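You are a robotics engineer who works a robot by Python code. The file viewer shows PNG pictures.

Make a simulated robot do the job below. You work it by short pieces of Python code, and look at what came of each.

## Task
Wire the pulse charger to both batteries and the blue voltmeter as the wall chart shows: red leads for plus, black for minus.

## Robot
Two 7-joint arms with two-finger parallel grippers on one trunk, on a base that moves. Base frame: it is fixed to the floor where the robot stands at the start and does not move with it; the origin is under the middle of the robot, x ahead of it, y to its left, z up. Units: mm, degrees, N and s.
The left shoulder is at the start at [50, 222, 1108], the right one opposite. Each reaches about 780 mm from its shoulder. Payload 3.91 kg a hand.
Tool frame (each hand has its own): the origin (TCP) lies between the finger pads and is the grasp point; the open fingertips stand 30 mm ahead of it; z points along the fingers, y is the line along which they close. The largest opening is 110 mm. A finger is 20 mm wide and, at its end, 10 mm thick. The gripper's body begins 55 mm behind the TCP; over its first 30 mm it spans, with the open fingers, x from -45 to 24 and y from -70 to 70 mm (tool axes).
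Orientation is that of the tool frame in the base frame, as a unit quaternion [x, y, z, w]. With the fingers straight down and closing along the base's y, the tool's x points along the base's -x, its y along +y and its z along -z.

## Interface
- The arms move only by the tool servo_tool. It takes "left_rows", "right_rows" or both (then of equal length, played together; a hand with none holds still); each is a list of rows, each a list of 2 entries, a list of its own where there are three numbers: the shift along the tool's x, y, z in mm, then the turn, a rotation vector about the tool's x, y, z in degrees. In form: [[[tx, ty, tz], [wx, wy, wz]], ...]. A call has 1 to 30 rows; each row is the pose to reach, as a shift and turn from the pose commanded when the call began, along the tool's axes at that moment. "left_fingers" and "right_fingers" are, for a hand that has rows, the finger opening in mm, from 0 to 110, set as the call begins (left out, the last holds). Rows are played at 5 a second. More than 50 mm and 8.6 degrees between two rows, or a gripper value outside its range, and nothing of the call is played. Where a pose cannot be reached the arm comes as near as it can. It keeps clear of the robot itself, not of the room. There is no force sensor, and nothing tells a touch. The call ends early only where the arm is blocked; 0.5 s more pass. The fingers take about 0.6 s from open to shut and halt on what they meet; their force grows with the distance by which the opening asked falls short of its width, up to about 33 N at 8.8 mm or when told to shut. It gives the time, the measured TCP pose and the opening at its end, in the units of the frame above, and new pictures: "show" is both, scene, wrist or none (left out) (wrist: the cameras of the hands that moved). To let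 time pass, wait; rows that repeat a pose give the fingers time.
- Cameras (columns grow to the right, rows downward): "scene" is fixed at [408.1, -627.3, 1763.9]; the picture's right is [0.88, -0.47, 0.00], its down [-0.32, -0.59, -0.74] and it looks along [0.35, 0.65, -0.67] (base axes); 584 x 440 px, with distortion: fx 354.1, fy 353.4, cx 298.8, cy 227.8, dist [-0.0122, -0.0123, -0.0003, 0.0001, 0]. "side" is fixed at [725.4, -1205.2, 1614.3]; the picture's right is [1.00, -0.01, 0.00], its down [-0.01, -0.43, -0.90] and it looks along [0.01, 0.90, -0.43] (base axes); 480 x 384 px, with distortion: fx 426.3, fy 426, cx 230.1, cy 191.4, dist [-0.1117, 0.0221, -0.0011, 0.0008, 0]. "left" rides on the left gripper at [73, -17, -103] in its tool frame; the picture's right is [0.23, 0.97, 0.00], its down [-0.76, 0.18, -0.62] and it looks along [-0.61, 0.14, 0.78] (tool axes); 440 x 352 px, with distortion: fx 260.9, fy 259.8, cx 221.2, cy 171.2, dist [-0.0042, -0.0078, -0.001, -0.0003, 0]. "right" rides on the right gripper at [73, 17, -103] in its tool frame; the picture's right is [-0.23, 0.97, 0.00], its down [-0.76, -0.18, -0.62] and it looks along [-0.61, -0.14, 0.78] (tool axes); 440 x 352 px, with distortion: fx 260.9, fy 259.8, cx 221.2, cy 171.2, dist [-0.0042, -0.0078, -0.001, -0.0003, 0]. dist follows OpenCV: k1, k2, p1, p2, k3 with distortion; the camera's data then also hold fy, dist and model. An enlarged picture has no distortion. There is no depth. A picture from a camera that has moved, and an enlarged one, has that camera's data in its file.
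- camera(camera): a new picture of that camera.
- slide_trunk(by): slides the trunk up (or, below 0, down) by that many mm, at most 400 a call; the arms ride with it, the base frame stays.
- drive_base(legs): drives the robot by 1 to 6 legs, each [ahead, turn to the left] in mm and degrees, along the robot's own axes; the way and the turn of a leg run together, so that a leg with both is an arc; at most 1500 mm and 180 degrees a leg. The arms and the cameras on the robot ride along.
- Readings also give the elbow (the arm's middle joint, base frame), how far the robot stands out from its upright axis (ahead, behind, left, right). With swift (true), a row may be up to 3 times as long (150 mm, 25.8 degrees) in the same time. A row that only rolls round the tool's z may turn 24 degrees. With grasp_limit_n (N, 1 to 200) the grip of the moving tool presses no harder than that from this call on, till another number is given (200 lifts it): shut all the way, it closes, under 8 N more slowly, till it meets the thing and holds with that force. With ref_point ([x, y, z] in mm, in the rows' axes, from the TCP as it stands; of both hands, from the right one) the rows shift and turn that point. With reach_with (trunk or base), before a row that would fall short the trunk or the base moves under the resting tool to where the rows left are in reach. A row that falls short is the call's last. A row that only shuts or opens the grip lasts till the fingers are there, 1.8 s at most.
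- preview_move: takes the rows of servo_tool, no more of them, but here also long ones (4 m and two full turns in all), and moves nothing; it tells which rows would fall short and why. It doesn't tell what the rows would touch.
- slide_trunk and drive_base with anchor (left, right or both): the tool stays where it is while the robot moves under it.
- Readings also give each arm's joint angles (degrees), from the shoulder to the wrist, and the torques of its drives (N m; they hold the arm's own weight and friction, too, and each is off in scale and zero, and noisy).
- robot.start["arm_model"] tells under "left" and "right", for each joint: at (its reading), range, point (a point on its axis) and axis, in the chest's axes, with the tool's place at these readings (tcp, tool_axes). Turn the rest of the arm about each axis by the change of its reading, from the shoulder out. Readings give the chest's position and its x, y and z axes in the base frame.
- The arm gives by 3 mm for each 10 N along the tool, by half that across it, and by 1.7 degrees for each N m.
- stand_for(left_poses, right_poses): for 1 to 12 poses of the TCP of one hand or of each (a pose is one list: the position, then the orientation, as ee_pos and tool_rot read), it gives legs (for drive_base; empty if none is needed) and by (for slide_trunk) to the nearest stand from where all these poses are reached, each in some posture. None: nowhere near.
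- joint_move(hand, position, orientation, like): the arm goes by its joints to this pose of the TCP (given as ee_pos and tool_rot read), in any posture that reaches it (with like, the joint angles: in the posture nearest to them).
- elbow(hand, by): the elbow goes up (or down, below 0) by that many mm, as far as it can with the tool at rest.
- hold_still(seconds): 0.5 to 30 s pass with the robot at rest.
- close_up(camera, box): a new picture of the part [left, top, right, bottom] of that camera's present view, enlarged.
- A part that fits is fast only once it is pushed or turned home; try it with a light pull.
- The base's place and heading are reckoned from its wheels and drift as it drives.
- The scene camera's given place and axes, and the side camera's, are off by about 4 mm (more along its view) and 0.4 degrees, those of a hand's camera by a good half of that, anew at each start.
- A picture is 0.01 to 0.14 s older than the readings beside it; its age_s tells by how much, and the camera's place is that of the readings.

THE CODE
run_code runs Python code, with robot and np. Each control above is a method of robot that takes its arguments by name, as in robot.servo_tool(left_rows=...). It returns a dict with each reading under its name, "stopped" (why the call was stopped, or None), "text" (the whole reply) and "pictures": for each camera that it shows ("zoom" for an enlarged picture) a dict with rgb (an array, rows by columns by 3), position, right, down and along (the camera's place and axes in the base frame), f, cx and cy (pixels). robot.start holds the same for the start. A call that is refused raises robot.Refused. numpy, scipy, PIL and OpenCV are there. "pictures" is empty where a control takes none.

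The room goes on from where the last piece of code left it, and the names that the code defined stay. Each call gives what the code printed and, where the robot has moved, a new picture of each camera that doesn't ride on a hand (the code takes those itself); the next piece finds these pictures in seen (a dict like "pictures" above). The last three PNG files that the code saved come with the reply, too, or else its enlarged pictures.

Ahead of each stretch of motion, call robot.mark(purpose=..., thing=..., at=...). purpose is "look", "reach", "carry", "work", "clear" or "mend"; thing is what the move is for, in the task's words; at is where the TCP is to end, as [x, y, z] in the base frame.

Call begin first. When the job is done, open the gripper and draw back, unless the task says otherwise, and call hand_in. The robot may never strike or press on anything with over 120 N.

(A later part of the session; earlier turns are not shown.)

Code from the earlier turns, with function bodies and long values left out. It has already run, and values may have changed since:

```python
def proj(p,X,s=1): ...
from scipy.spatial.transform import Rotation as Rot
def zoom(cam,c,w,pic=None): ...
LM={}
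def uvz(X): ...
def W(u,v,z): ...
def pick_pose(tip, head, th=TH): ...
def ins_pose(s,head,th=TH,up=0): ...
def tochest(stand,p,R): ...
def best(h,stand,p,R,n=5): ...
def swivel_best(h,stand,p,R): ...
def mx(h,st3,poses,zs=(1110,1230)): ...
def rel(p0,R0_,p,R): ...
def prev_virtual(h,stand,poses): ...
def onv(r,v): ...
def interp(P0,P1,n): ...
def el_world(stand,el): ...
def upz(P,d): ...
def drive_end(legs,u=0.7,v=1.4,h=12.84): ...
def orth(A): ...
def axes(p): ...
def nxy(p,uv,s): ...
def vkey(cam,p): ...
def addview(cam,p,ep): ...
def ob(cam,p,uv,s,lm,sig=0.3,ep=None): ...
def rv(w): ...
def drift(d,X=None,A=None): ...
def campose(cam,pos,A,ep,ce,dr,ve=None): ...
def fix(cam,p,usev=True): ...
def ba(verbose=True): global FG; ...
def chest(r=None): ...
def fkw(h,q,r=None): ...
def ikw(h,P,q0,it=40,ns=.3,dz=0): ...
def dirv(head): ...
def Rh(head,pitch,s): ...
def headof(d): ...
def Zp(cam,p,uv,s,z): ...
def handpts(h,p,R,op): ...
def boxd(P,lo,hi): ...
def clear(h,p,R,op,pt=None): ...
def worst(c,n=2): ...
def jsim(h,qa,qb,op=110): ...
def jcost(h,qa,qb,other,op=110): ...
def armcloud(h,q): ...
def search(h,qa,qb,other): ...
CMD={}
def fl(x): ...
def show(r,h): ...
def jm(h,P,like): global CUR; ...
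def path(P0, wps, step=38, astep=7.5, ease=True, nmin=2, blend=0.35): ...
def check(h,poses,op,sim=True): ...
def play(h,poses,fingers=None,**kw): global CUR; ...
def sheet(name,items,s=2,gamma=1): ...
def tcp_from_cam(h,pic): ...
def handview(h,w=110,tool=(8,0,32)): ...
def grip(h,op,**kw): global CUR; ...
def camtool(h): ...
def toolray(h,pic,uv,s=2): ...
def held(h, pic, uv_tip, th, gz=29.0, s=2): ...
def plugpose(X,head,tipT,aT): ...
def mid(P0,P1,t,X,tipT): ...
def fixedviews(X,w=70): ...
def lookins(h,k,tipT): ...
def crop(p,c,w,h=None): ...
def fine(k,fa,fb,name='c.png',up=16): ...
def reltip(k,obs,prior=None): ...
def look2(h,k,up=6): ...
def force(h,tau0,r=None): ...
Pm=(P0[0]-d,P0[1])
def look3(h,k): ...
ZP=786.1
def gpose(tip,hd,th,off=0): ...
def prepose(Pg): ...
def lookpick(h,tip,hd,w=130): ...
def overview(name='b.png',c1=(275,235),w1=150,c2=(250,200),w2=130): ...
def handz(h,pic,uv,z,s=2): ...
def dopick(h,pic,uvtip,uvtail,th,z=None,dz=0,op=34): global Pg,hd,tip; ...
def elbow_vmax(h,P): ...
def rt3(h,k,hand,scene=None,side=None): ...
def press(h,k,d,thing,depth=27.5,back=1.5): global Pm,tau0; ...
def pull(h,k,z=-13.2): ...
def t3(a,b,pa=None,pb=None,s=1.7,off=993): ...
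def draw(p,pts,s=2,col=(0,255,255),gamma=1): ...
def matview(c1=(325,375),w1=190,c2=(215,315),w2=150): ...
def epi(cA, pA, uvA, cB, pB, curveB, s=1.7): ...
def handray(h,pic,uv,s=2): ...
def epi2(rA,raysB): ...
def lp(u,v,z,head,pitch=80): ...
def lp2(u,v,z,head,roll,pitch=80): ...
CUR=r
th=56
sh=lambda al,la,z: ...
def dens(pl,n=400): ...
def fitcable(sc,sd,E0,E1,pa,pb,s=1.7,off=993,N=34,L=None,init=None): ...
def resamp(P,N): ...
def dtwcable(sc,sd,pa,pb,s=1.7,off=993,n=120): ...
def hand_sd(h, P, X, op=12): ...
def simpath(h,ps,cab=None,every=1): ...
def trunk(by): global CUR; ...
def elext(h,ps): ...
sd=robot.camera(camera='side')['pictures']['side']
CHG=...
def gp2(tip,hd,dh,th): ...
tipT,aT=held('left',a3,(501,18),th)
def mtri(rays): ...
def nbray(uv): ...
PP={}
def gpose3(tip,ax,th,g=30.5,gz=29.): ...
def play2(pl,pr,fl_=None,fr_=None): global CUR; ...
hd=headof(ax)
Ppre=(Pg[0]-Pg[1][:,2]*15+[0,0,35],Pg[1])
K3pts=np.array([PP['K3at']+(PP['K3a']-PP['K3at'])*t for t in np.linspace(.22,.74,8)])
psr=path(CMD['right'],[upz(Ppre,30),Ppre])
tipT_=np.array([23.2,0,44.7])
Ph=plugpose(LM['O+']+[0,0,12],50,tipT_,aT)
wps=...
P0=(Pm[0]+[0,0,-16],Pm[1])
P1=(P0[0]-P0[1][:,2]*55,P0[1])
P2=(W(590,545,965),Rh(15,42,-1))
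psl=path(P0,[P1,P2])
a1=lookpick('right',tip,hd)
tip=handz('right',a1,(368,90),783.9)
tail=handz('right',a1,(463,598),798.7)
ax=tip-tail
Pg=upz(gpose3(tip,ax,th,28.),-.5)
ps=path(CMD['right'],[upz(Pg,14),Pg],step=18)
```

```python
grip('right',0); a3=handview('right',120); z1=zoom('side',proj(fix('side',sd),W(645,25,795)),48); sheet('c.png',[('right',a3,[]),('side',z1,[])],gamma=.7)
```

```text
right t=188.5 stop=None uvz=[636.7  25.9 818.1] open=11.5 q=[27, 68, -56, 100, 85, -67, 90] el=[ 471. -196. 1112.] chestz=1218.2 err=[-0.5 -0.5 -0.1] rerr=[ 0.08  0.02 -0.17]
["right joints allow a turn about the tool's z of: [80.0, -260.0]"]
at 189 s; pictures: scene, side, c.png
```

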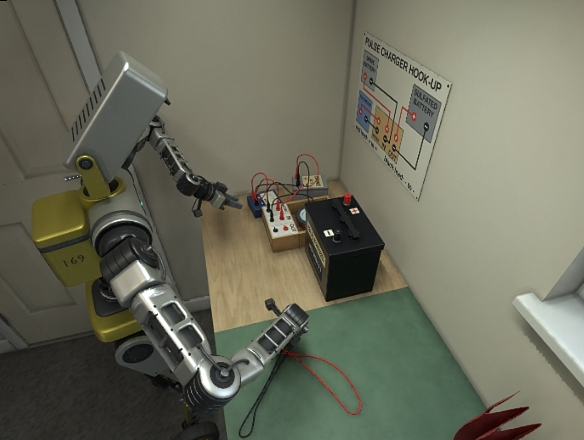

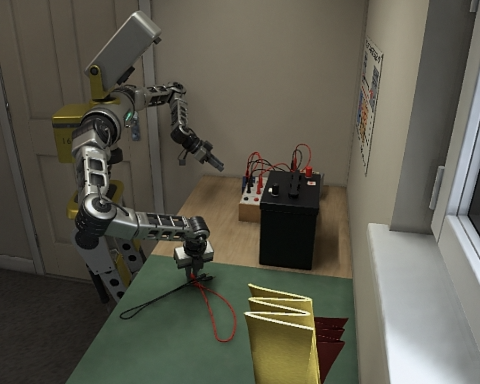

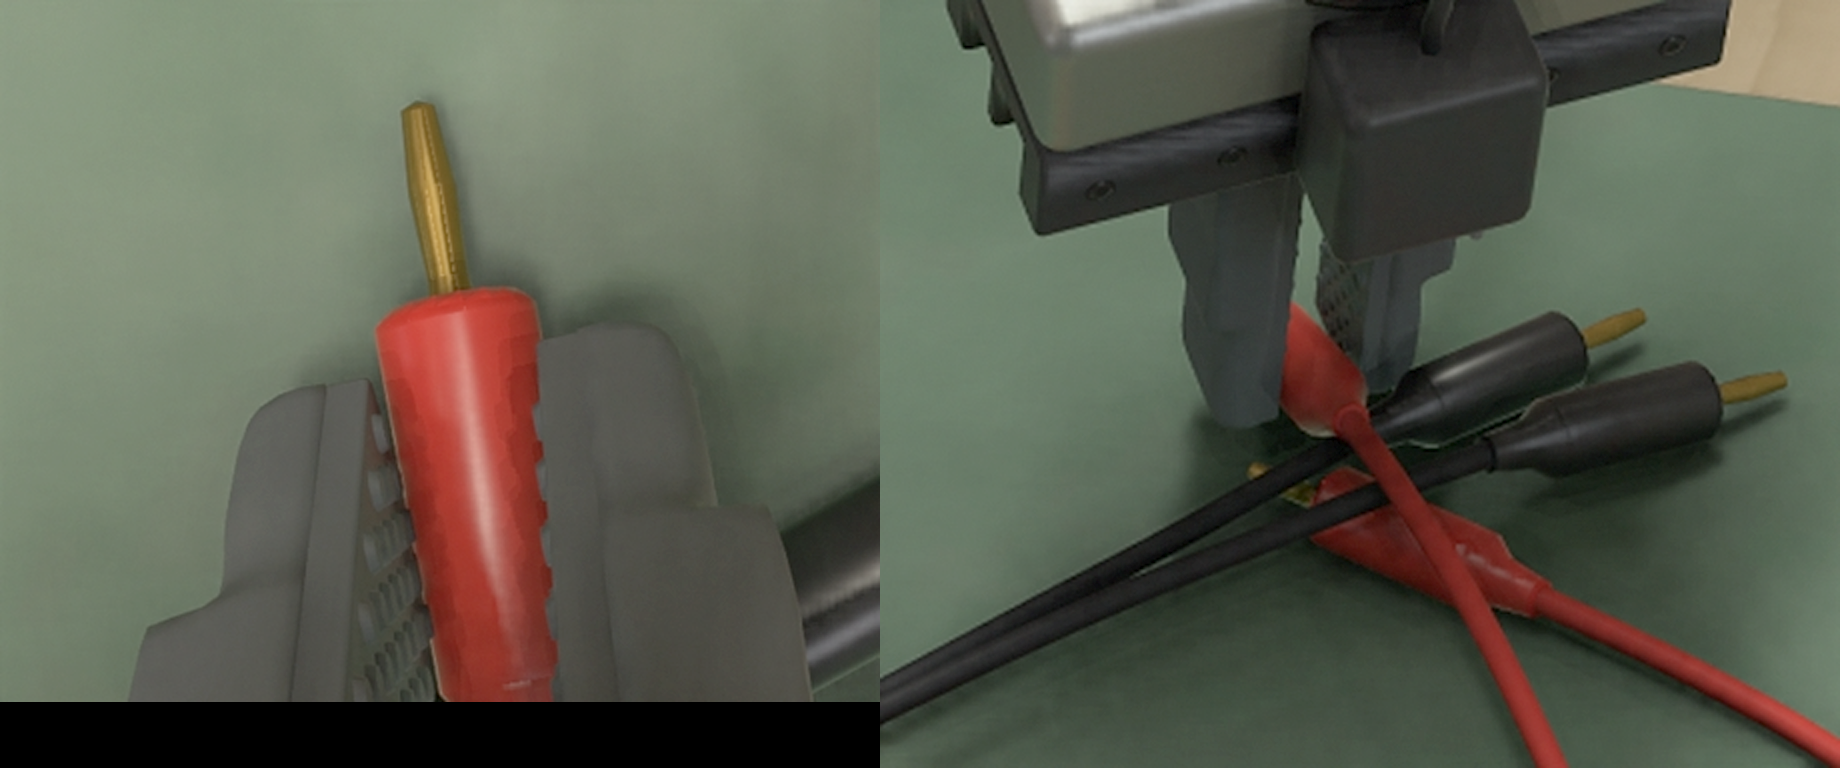

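```python
tipT,aT=held('right',a3,(418,105),th); print(tipT)
P0=CMD['right']; Ph=plugpose(LM['O+']+[0,0,12],48,tipT,aT)
Pk=plugpose(W(748,448,1000),48,tipT,aT)
wps=[upz(P0,50),mid(P0,Ph,.4,W(685,125,915),tipT),mid(P0,Ph,.85,W(725,310,980),tipT),Pk]
ps=path(P0,wps); simpath('right',ps,CHG,3)
robot.mark(purpose='carry',thing='red lead to OUT plus',at=fl(Ph[0]))
if check('right',ps,12): play('right',ps)
o1,o2=overview('b.png',(290,320),220,(205,240),190)
```

```text
[23.87  0.63 45.1 ]
0 [28, 70, -55, 103, 86, -69, 92] 0.0 tip [616, 57, 803] el [470, -200, 1120] 225 [('cam', 340), ('body', 350)] [('table', 27), ('bat', 143)]
3 [36, 71, -53, 114, 79, -73, 90] 0.0 tip [641, 83, 865] el [479, -201, 1134] 266 [('body', 327), ('fing', 340)] [('table', 92), ('bat', 109)]
6 [42, 68, -53, 120, 69, -74, 82] 0.0 tip [674, 114, 902] el [495, -190, 1132] 294 [('fing', 307), ('body', 310)] [('bat', 96), ('S-', 132)]
9 [47, 60, -56, 125, 57, -75, 76] 0.0 tip [695, 173, 931] el [523, -162, 1116] 324 [('fing', 255), ('body', 281)] [('bat', 100), ('S-', 128)]
12 [52, 50, -61, 125, 44, -73, 68] 0.0 tip [712, 248, 957] el [556, -119, 1100] 342 [('fing', 202), ('body', 251)] [('bat', 84), ('S-', 114)]
15 [58, 37, -67, 119, 34, -69, 57] 0.0 tip [730, 337, 984] el [588, -58, 1092] 347 [('fing', 163), ('body', 216)] [('bat', 70), ('S-', 110)]
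18 [63, 22, -72, 105, 28, -63, 49] 0.0 tip [746, 437, 998] el [610, 21, 1094] 348 [('fing', 89), ('body', 155)] [('bat', 63), ('chg', 148)]
19 [63, 20, -72, 103, 27, -62, 48] 0.0 tip [748, 448, 1000] el [611, 30, 1095] 348 [('fing', 81), ('body', 149)] [('bat', 68), ('chg', 149)]
n 20 clear [('table', 27), ('bat', 61), ('S-', 110), ('chg', 145)] margin 18 e 0.0 q [63.0, 20.0, -72.0, 103.0, 27.0, -62.0, 48.0] | every row is in reach
right t=192.9 stop=None uvz=[ 732.9  430.  1044.3] open=11.6 q=[62, 20, -71, 103, 27, -62, 48] el=[ 607.   32. 1090.] chestz=1221.1 err=[ 0.5  0.3 -0.7] rerr=[ 0.26 -0.24  0.1 ]
["right joints allow a turn about the tool's z of: [150.0, -310.0]"]
at 193 s; pictures: scene, side, b.png
```

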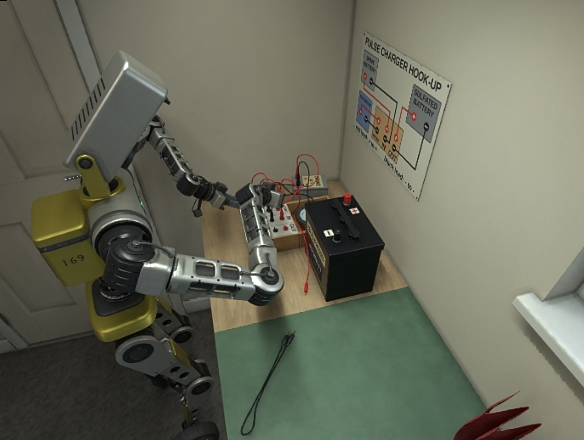

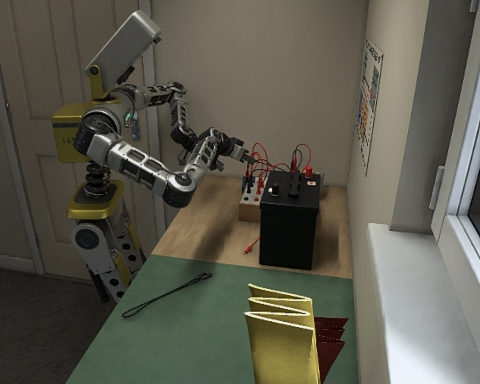

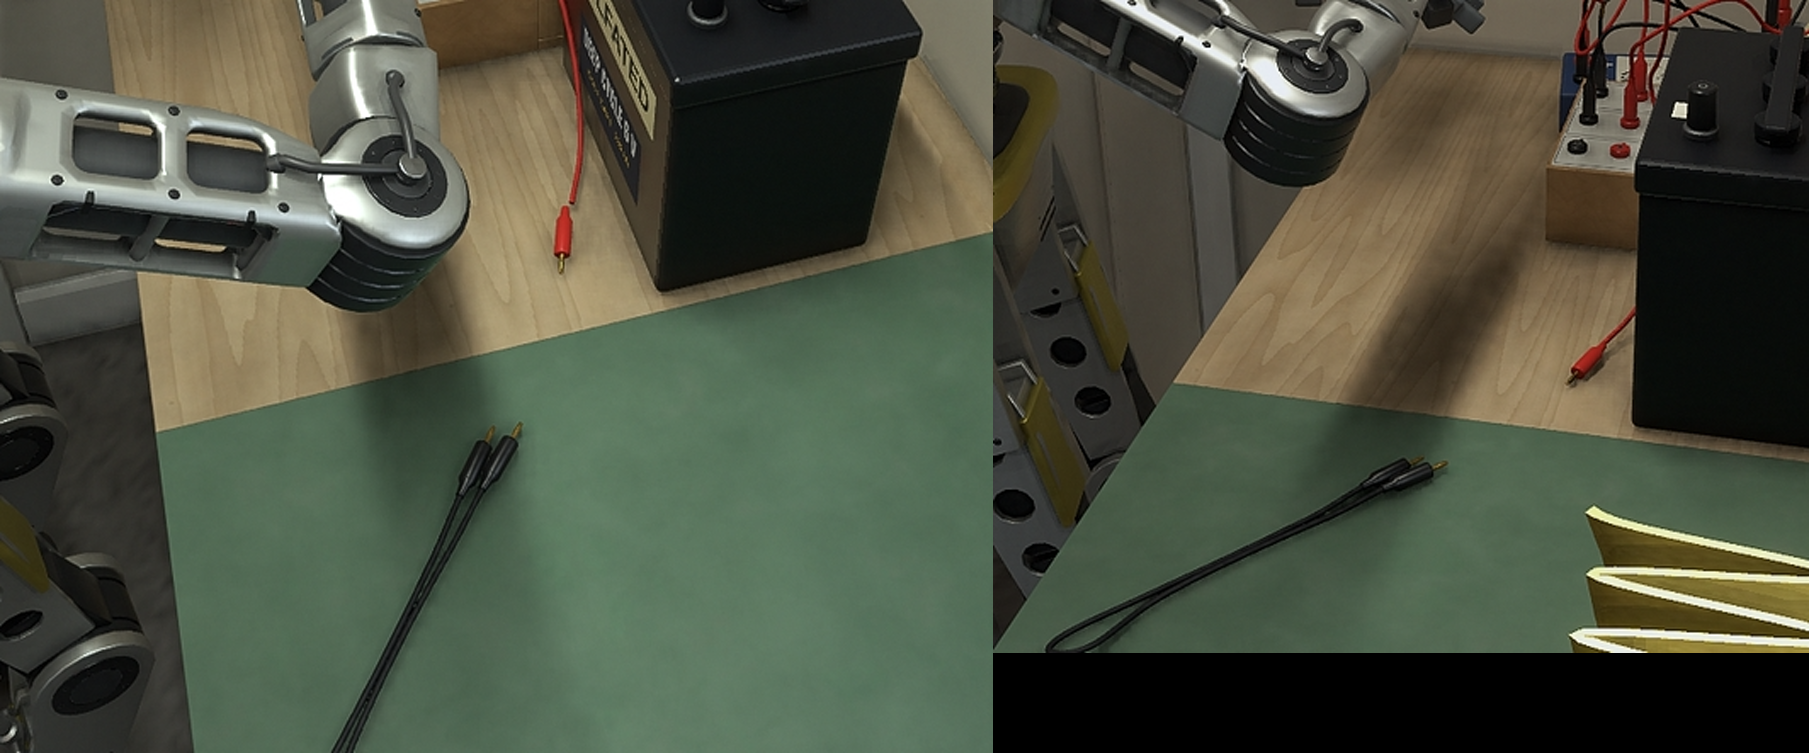

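```python
t_=Zp('scene',o1,(561,274),1.7,ZP); tl_=Zp('scene',o1,(568,207),1.7,ZP); print(uvz(t_),uvz(tl_),headof(t_-tl_),np.linalg.norm(t_-tl_)); print(t3((561,274),(1568,384)),t3((568,207),(1603,345)))
print('battery corner',uvz(Zp('scene',o1,(660,292),1.7,779.5)))
o1,o2=overview('b.png',(290,235),160,(250,195),130)
Rr=robot.camera(camera='right')['pictures']['right']; Lh=robot.camera(camera='left')['pictures']['left']; sheet('a.png',[('right',Rr,[]),('left',Lh,[])],gamma=.7)
```

```text
[762.06 184.3  786.1 ] [785.31 245.01 786.1 ] -110.96082483592231 65.01534984778523
(array([766., 190., 784.]), [4.6, 4.6]) (array([787., 244., 790.]), [3.0, 3.0])
battery corner [831.   153.33 779.5 ]
at 193 s; pictures: b.png, a.png
```

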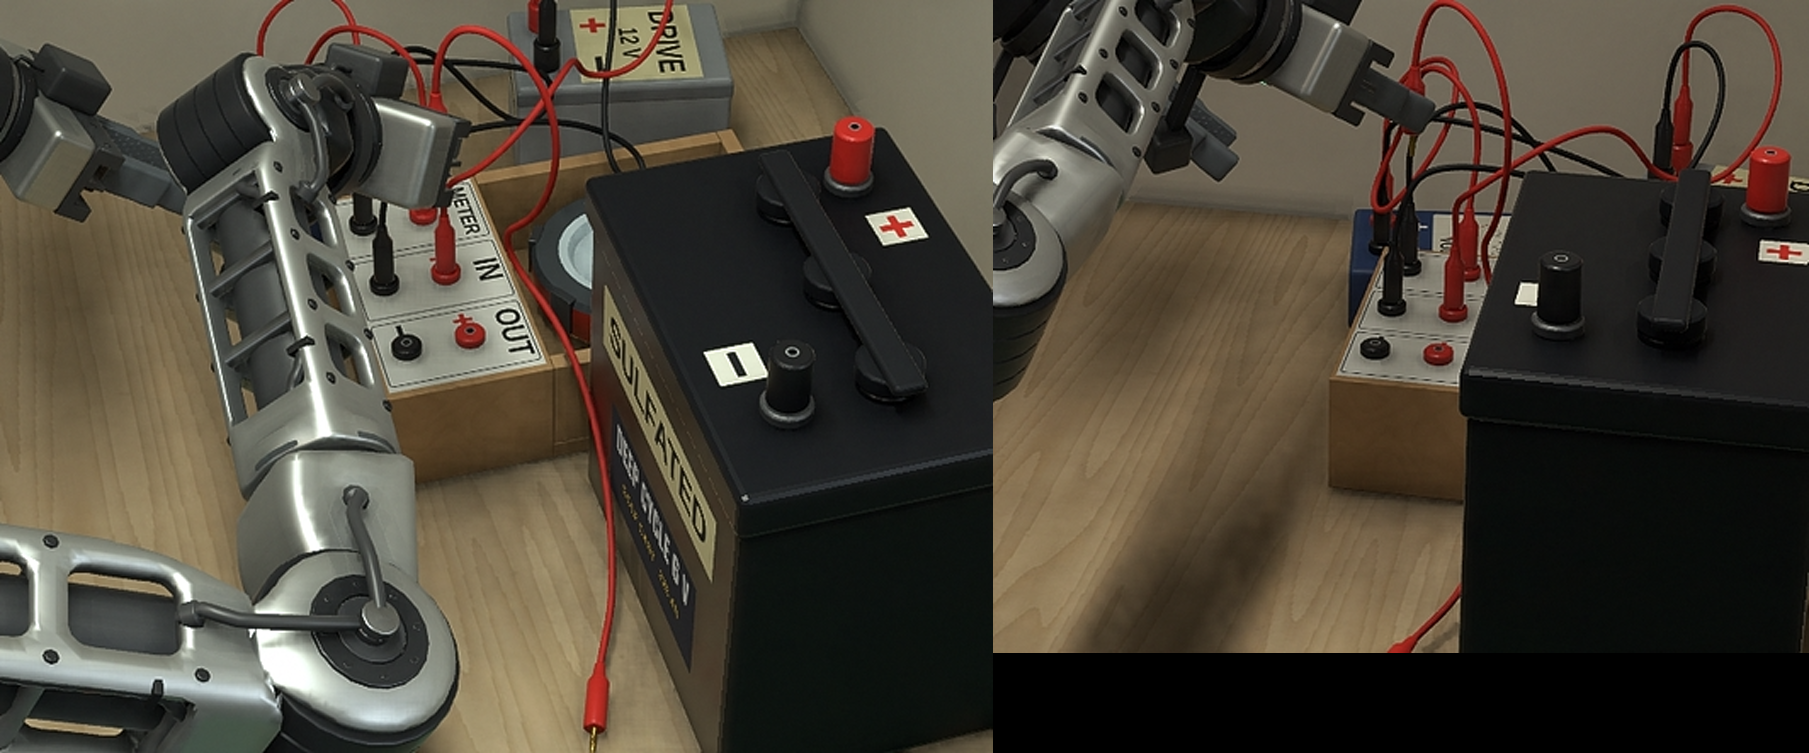

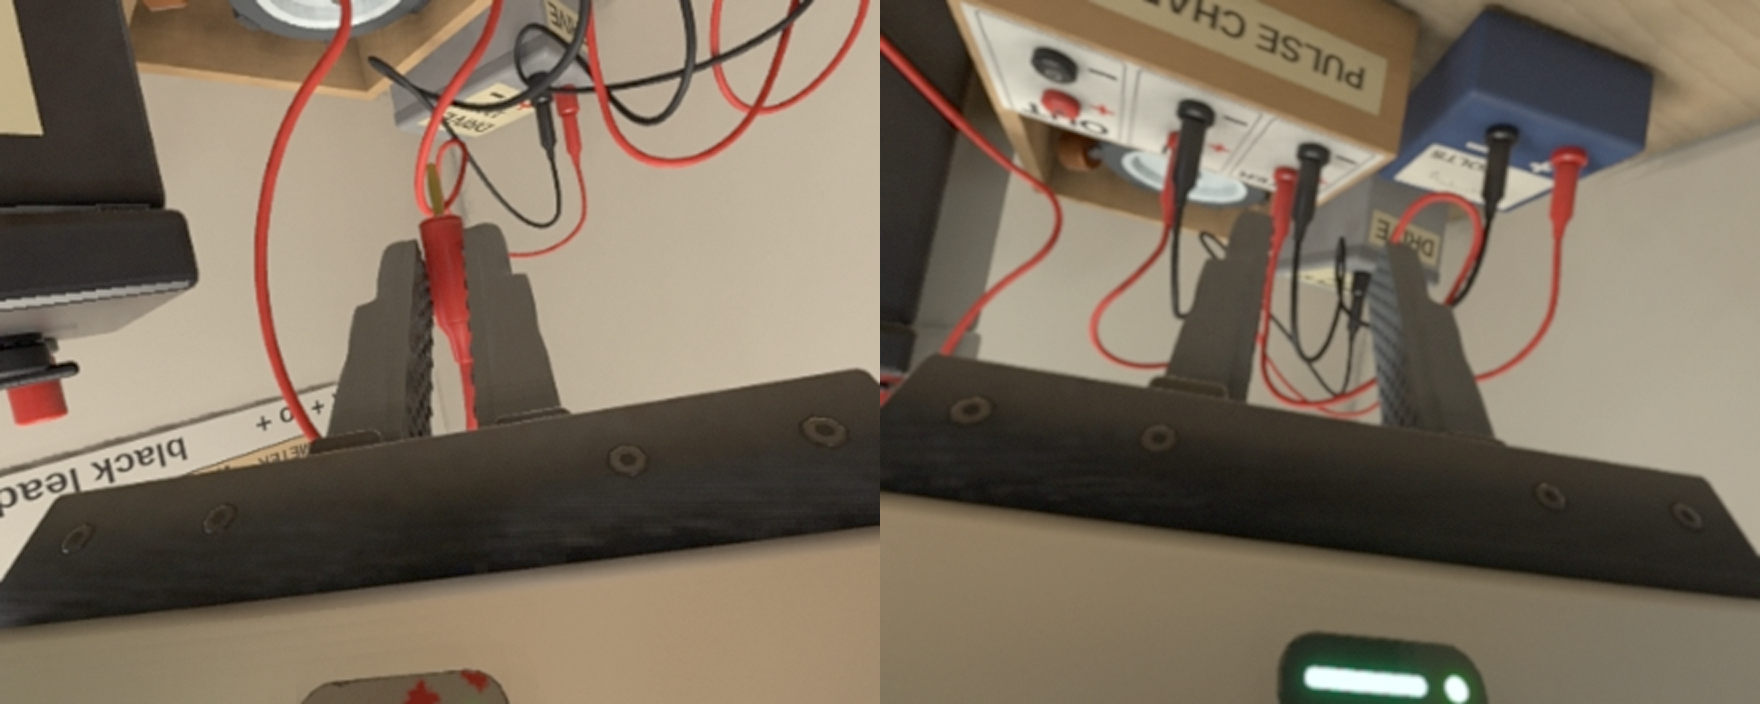

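```python
Ph=plugpose(LM['O+']+[0,0,12],38,tipT,aT)
ps=path(CMD['right'],[plugpose(W(752,445,925),40,tipT,aT),Ph],step=30); simpath('right',ps,CHG,2)
if check('right',ps,12): play('right',ps)
hz,ca,cb=look2('right','O+',10)
o1,o2=overview('b.png',(290,260),180,(235,220),150)
```

```text
0 [60, 19, -72, 102, 24, -62, 49] 0.0 tip [749, 447, 985] el [604, 32, 1084] 349 [('fing', 73), ('body', 139)] [('bat', 66), ('chg', 135)]
2 [54, 17, -74, 98, 13, -61, 56] 0.0 tip [753, 447, 932] el [587, 41, 1055] 348 [('fing', 58), ('body', 101)] [('bat', 62), ('chg', 81)]
4 [51, 13, -75, 89, 7, -56, 59] 0.0 tip [764, 456, 889] el [575, 58, 1038] 345 [('fing', 40), ('body', 67)] [('chg', 38), ('bat', 57)]
5 [50, 12, -75, 87, 6, -55, 59] 0.0 tip [767, 458, 881] el [573, 61, 1036] 344 [('fing', 32), ('body', 62)] [('chg', 31), ('bat', 55)]
n 6 clear [('chg', 31), ('bat', 55), ('table', 122), ('S-', 165)] margin 35 e 0.0 q [50.0, 12.0, -75.0, 87.0, 6.0, -55.0, 59.0] | every row is in reach
right t=194.9 stop=None uvz=[746.6 442.2 924.9] open=11.6 q=[50, 12, -75, 88, 6, -56, 59] el=[ 573.   61. 1034.] chestz=1220.8 err=[-1.4 -0.3 -1.2] rerr=[0.07 0.07 0.01]
["right joints allow a turn about the tool's z of: [110.0, -310.0]"]
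torques [11.02, -2.93, 4.37, 4.72, -0.55, 0.56, -0.08]
at 196 s; pictures: scene, side, a.png, b.png
```

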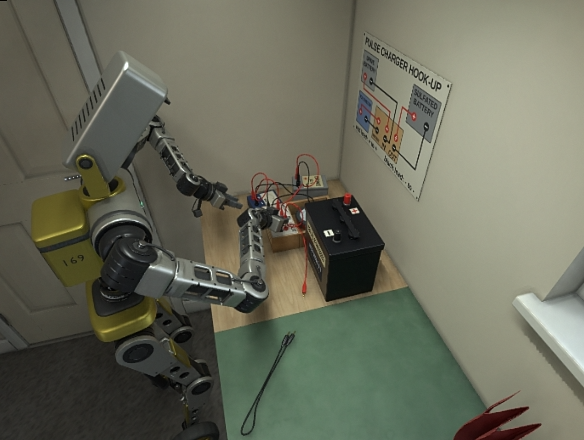

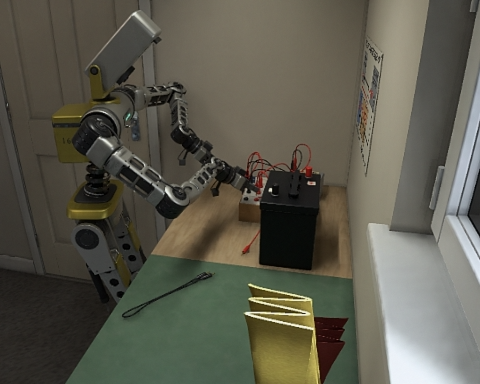

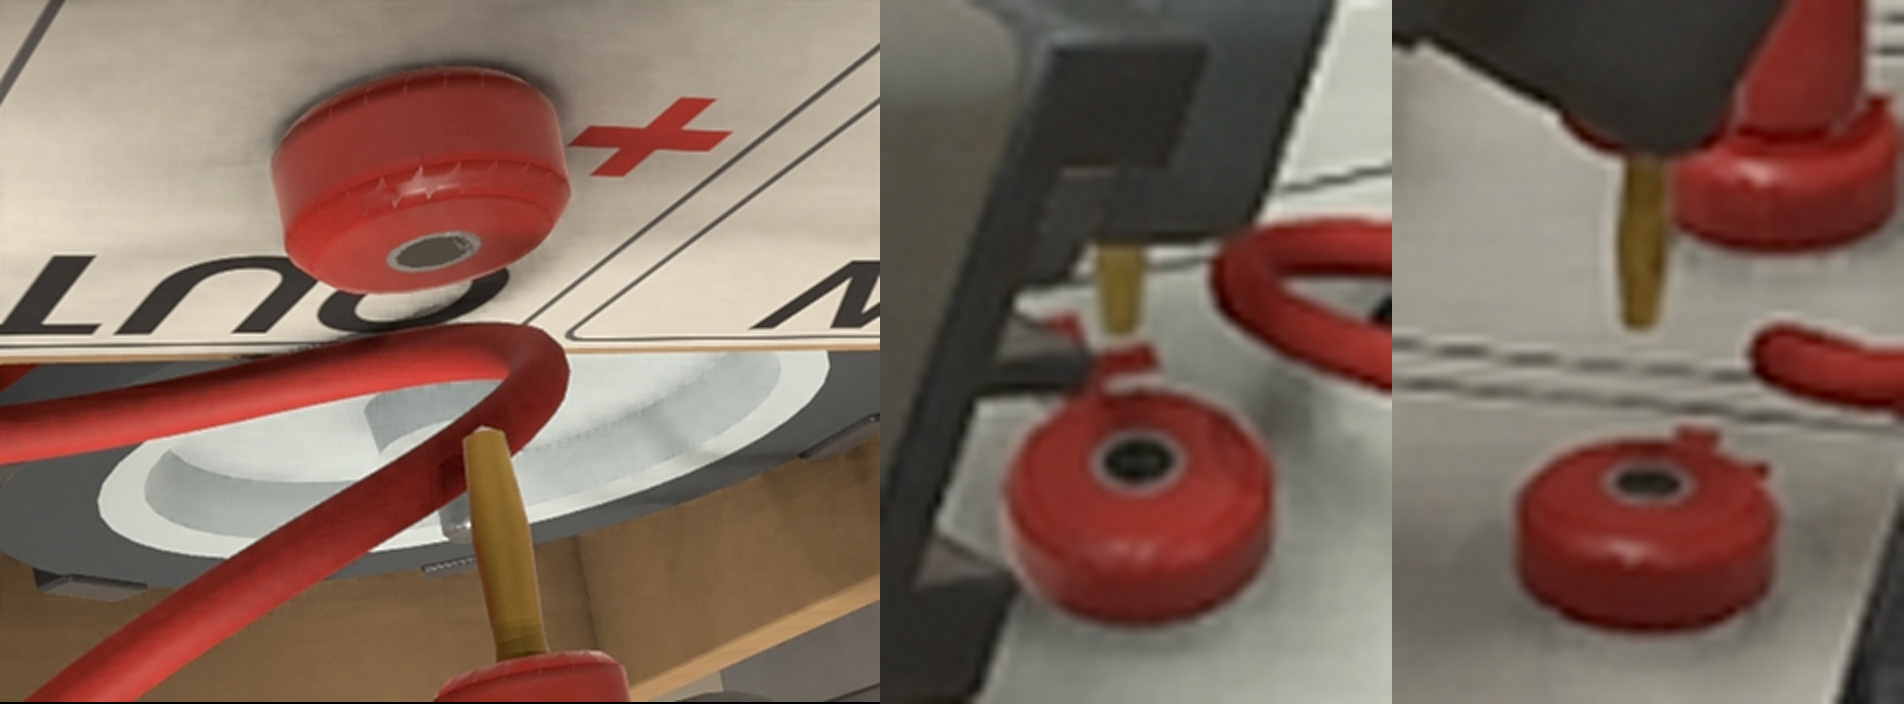

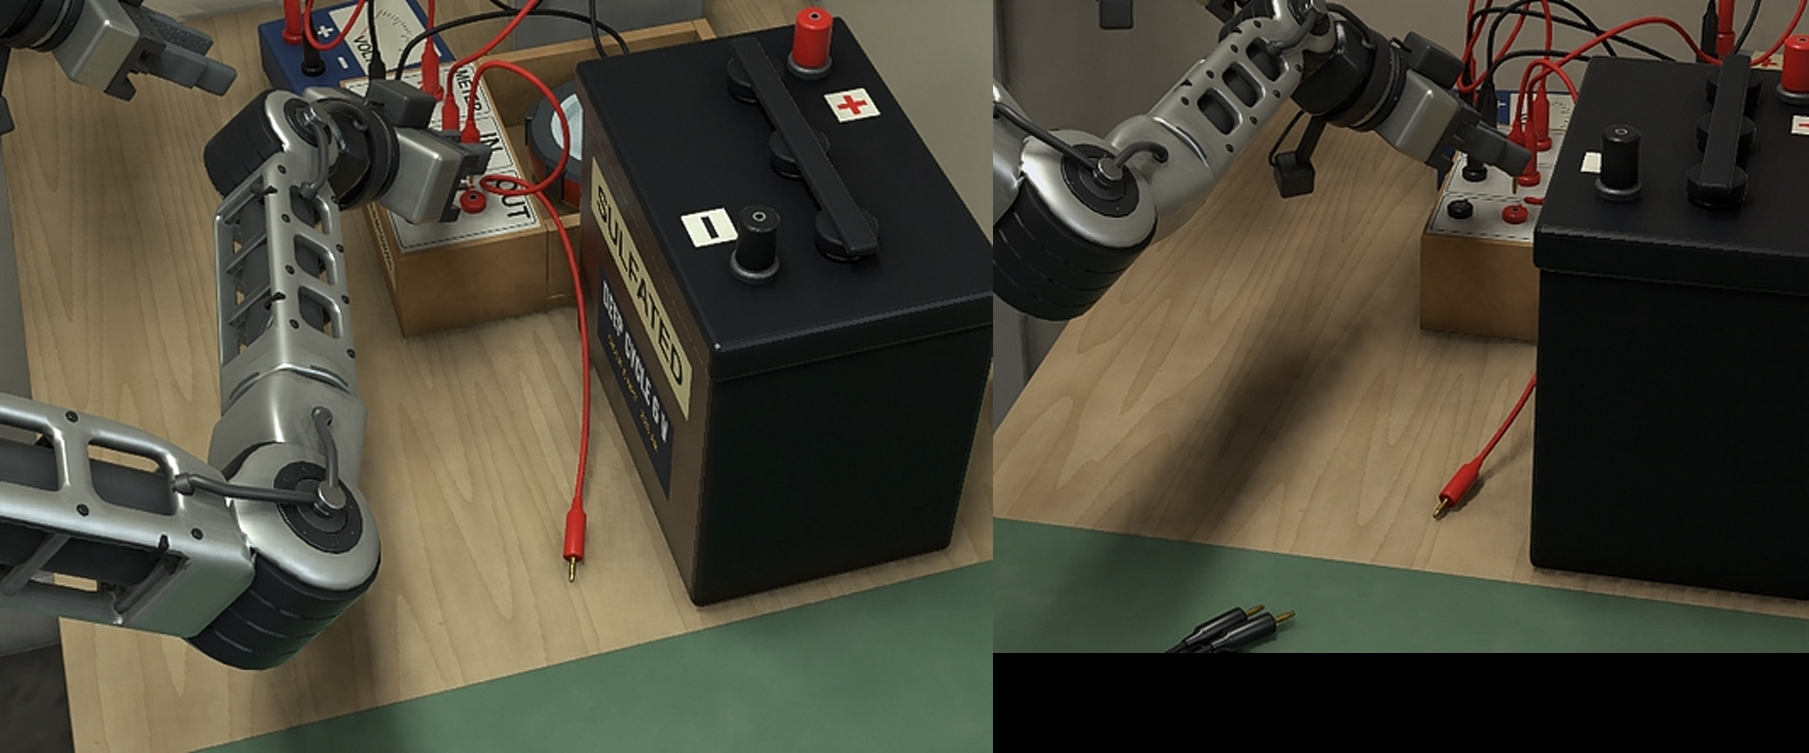

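```python
d=rt3('right','O+',((483,431),(434,252)),((1120,330),(1140,459)),((1640,326),(1648,483)))
if np.linalg.norm(d[:2])<4:
    press('right','O+',d,'red lead, OUT plus',depth=29.5)
    hz=look3('right','O+')
```

```text
by kinematics [ 0.  0. 12.] tipT now [23.96  0.62 45.16]
tip-socket uvz [-1.02  0.41 11.91] res [0.04, 0.08, 0.18]
right t=198.1 stop=None uvz=[745.5 440.7 896.7] open=11.4 q=[47, 12, -76, 84, 0, -51, 62] el=[ 563.   60. 1022.] chestz=1219.9 err=[-2.3 -0.5 12. ] rerr=[ 1.12 -1.3   0.07]
["right joints allow a turn about the tool's z of: [110.0, -310.0]"]
F [-4.65 -7.3  20.44]
at 198 s; pictures: scene, side, a.png
```

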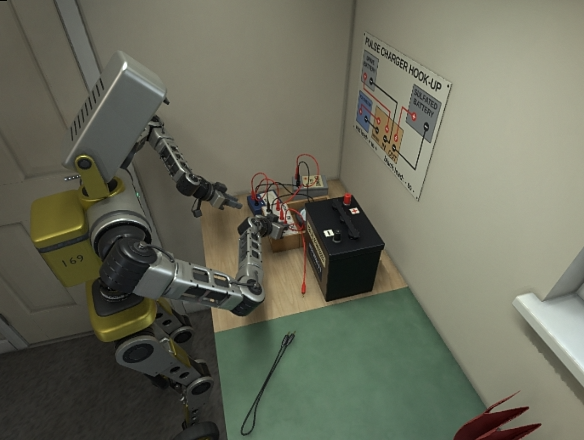

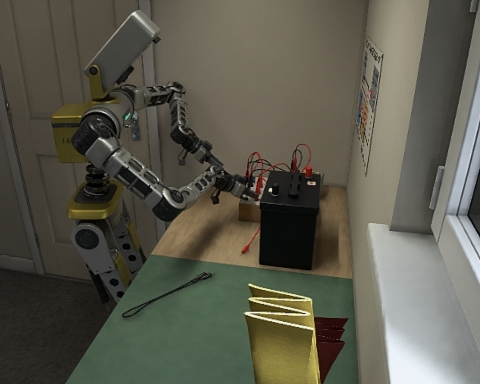

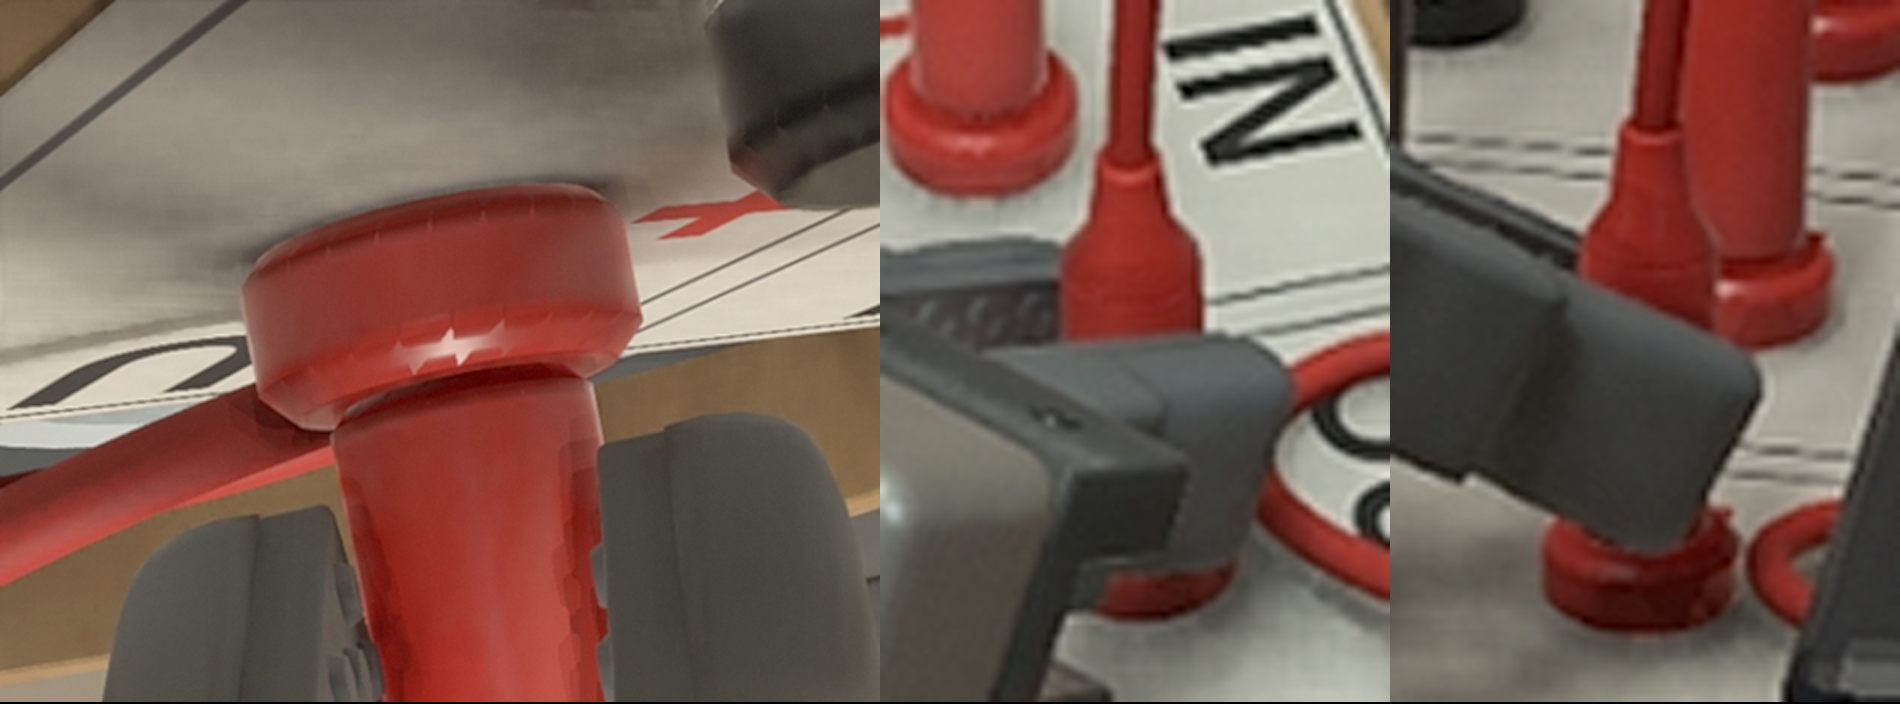

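```python
hz=pull('right','O+',-12.8)
o1,o2=overview('b.png',(300,262),130,(250,225),110)
```

```text
right t=199.0 stop=None uvz=[747.4 442.9 897.6] open=11.2 q=[48, 12, -76, 84, 3, -52, 60] el=[ 568.   65. 1026.] chestz=1219.8 err=[-1.6  0.8 -3.8] rerr=[-0.15  0.53  0.01]
["right joints allow a turn about the tool's z of: [110.0, -310.0]"]
F [ 0.57  2.66 -7.44]
at 199 s; pictures: scene, side, a.png, b.png
```

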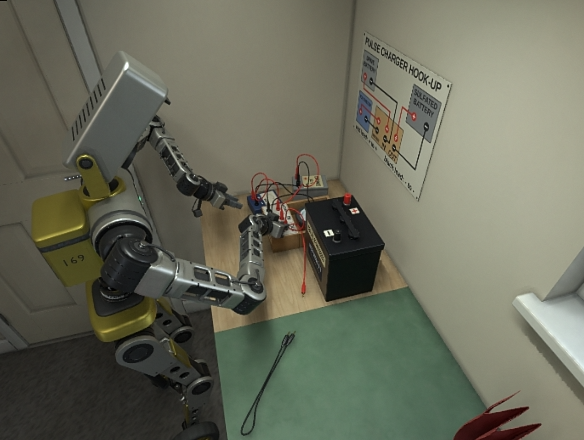

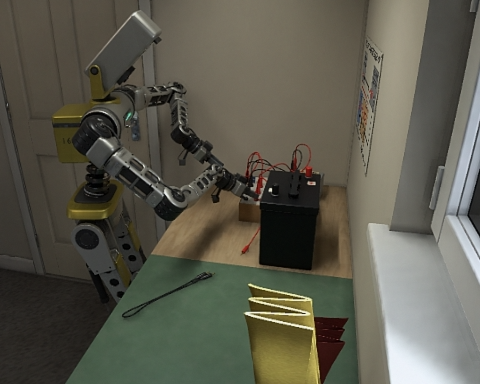

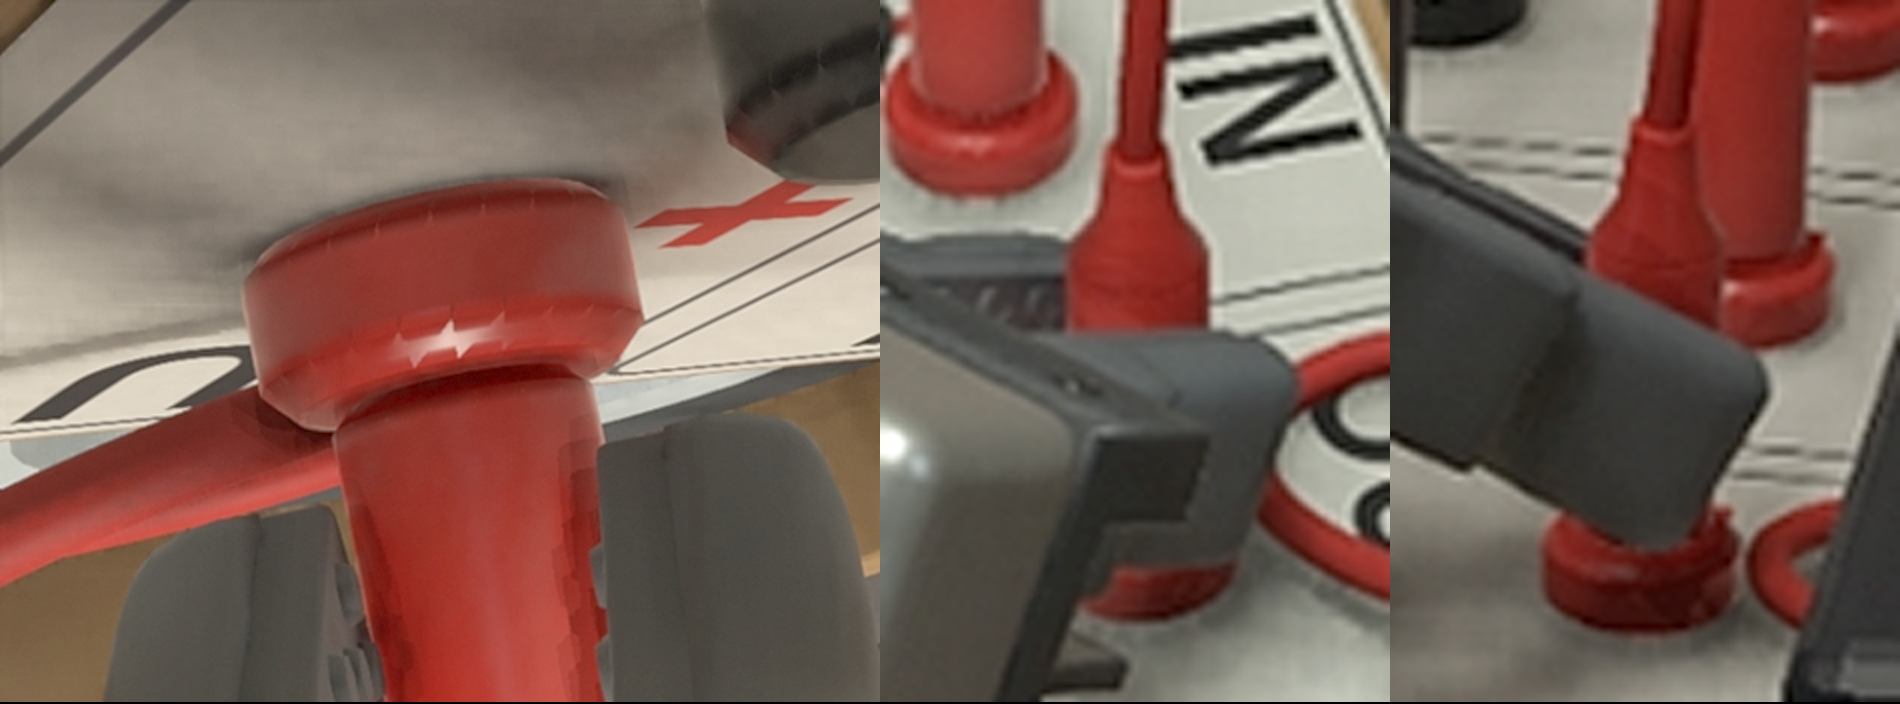

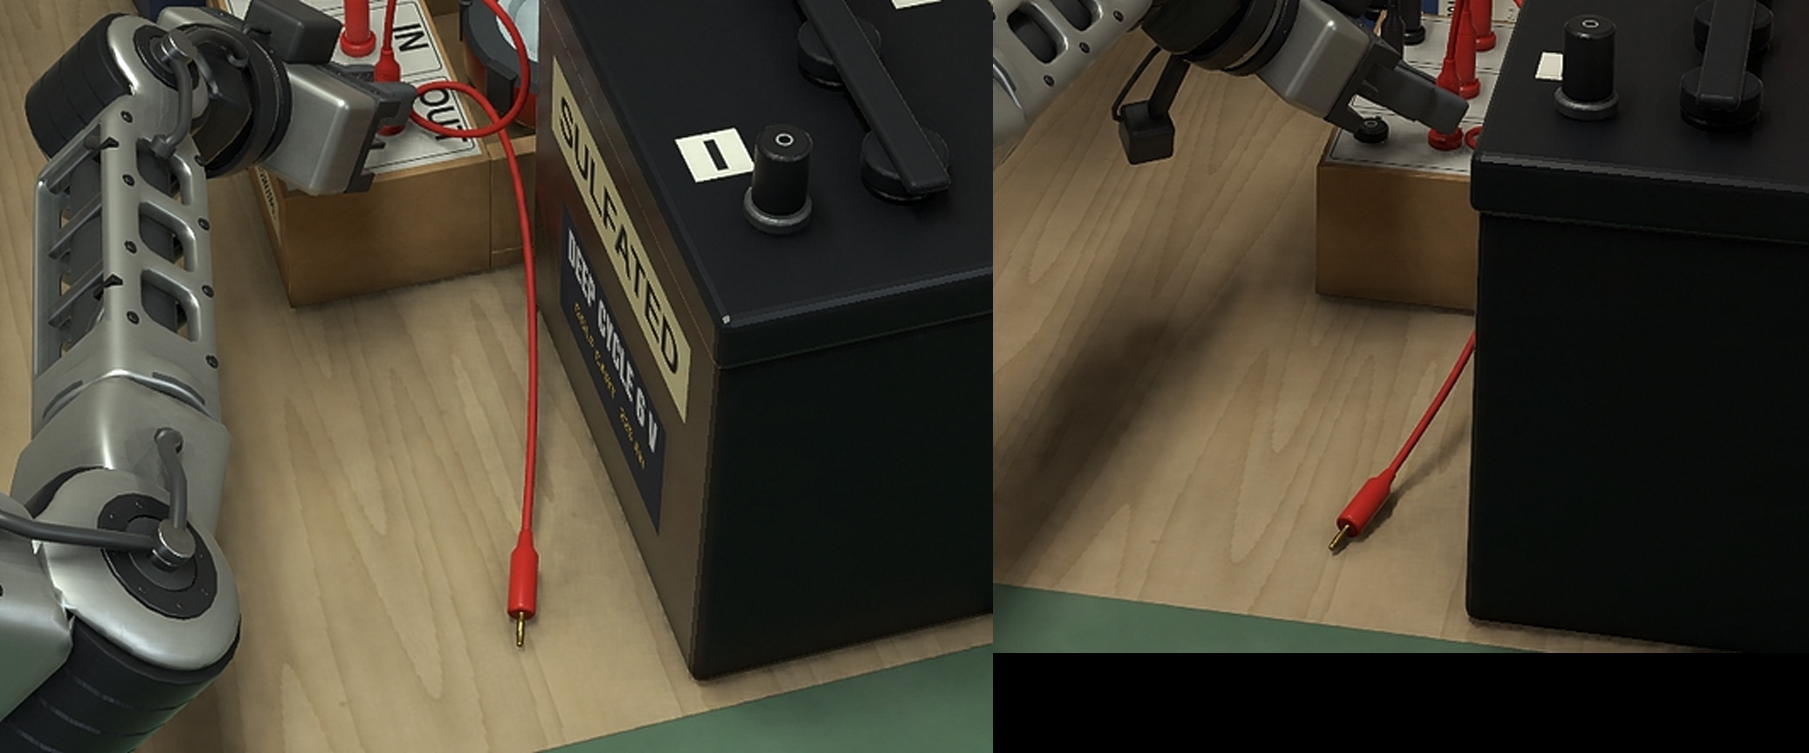

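```python
tip=Zp('scene',o1,(520,645),1.7,783); tail=Zp('scene',o1,(526,532),1.7,791); hd=headof(tip-tail); print(uvz(tip),uvz(tail),hd,np.linalg.norm(tip-tail)); print(t3((520,645),(1333,549)),t3((526,532),(1390,473)))
for nm,uv,z_ in (('bot near',(697,681),779.5),('bot far',(541,312),779.5),('top near',(724,325),1015)): print(nm,uvz(Zp('scene',o1,uv,1.7,z_)))
print(t3((697,681),(1470,620)),t3((724,325),(1474,165)))
BAT=np.array([W(829 if z<985 else 825,v,z) for v in np.arange(145,415,5) for z in np.arange(785,1016,10)])
def gp3(tip,hd,dh,th,roll):
    c=tip-dirv(hd)*30.5; R=Rot.from_rotvec(dirv(hd+dh)*np.radians(roll)).as_matrix()@Rh(hd+dh,th,1); return c-R[:,2]*29,R
for t_ in (56,66):
  for roll in (0,10,15):
    for dh in (0,15,25,35,45):
        P=gp3(tip,hd,dh,t_,roll); s_=hand_sd('left',P,BAT,30); print(t_,roll,dh,s_['body'],s_['wr'],s_['cam'],np.round(uvz(-P[1][:,2]),2),end=' | ')
    print()
```

```text
[759.53 189.94 783.  ] [778.06 245.01 791.  ] -108.59119845221223 58.651280593742946
(array([760., 190., 783.]), [0.3, 0.3]) (array([777., 242., 794.]), [0.0, 0.0])
bot near [830.69 152.9  779.5 ]
bot far [827.42 388.59 779.5 ]
top near [ 825.87  147.27 1015.  ]
(array([830., 152., 781.]), [0.0, 0.0]) (array([ 826.,  148., 1013.]), [1.1, 1.1])
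56 0 0 -20 -29 8 [0.18 0.53 0.83] | 56 0 15 -14 0 15 [0.04 0.56 0.83] | 56 0 25 -5 18 16 [-0.06  0.56  0.83] | 56 0 35 0 26 16 [-0.16  0.54  0.83] | 56 0 45 8 34 15 [-0.25  0.5   0.83] | 
56 10 0 -14 -8 37 [0.04 0.58 0.82] | 56 10 15 -2 23 43 [-0.11  0.57  0.82] | 56 10 25 8 42 46 [-0.21  0.54  0.82] | 56 10 35 15 49 44 [-0.3   0.5   0.82] | 56 10 45 22 56 41 [-0.38  0.44  0.82] | 
56 15 0 -8 3 51 [-0.03  0.6   0.8 ] | 56 15 15 2 30 56 [-0.18  0.57  0.8 ] | 56 15 25 14 49 59 [-0.28  0.53  0.8 ] | 56 15 35 23 60 58 [-0.36  0.48  0.8 ] | 56 15 45 30 66 54 [-0.44  0.41  0.8 ] | 
66 0 0 -19 -24 18 [0.13 0.39 0.91] | 66 0 15 -13 1 18 [0.03 0.41 0.91] | 66 0 25 -7 15 13 [-0.05  0.4   0.91] | 66 0 35 -2 20 8 [-0.11  0.39  0.91] | 66 0 45 2 24 3 [-0.18  0.36  0.91] | 
66 10 0 -9 2 47 [-0.02  0.44  0.9 ] | 66 10 15 0 27 45 [-0.13  0.42  0.9 ] | 66 10 25 7 40 42 [-0.2   0.39  0.9 ] | 66 10 35 11 43 35 [-0.27  0.35  0.9 ] | 66 10 45 16 46 28 [-0.32  0.29  0.9 ] | 
66 15 0 -4 13 59 [-0.09  0.46  0.88] | 66 15 15 5 36 57 [-0.21  0.42  0.88] | 66 15 25 16 52 56 [-0.28  0.38  0.88] | 66 15 35 19 55 48 [-0.34  0.32  0.88] | 66 15 45 24 57 40 [-0.39  0.26  0.88] |
at 199 s; pictures: none, as the robot has not moved
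```

```python
R2tip,R2tail=tip.copy(),tail.copy()
k1,k2=overview('b.png',(283,352),70,(192,283),60)
k3,k4=overview('a.png',(268,385),150,(168,295),110)
```

```text
at 199 s; pictures: b.png, a.png
```

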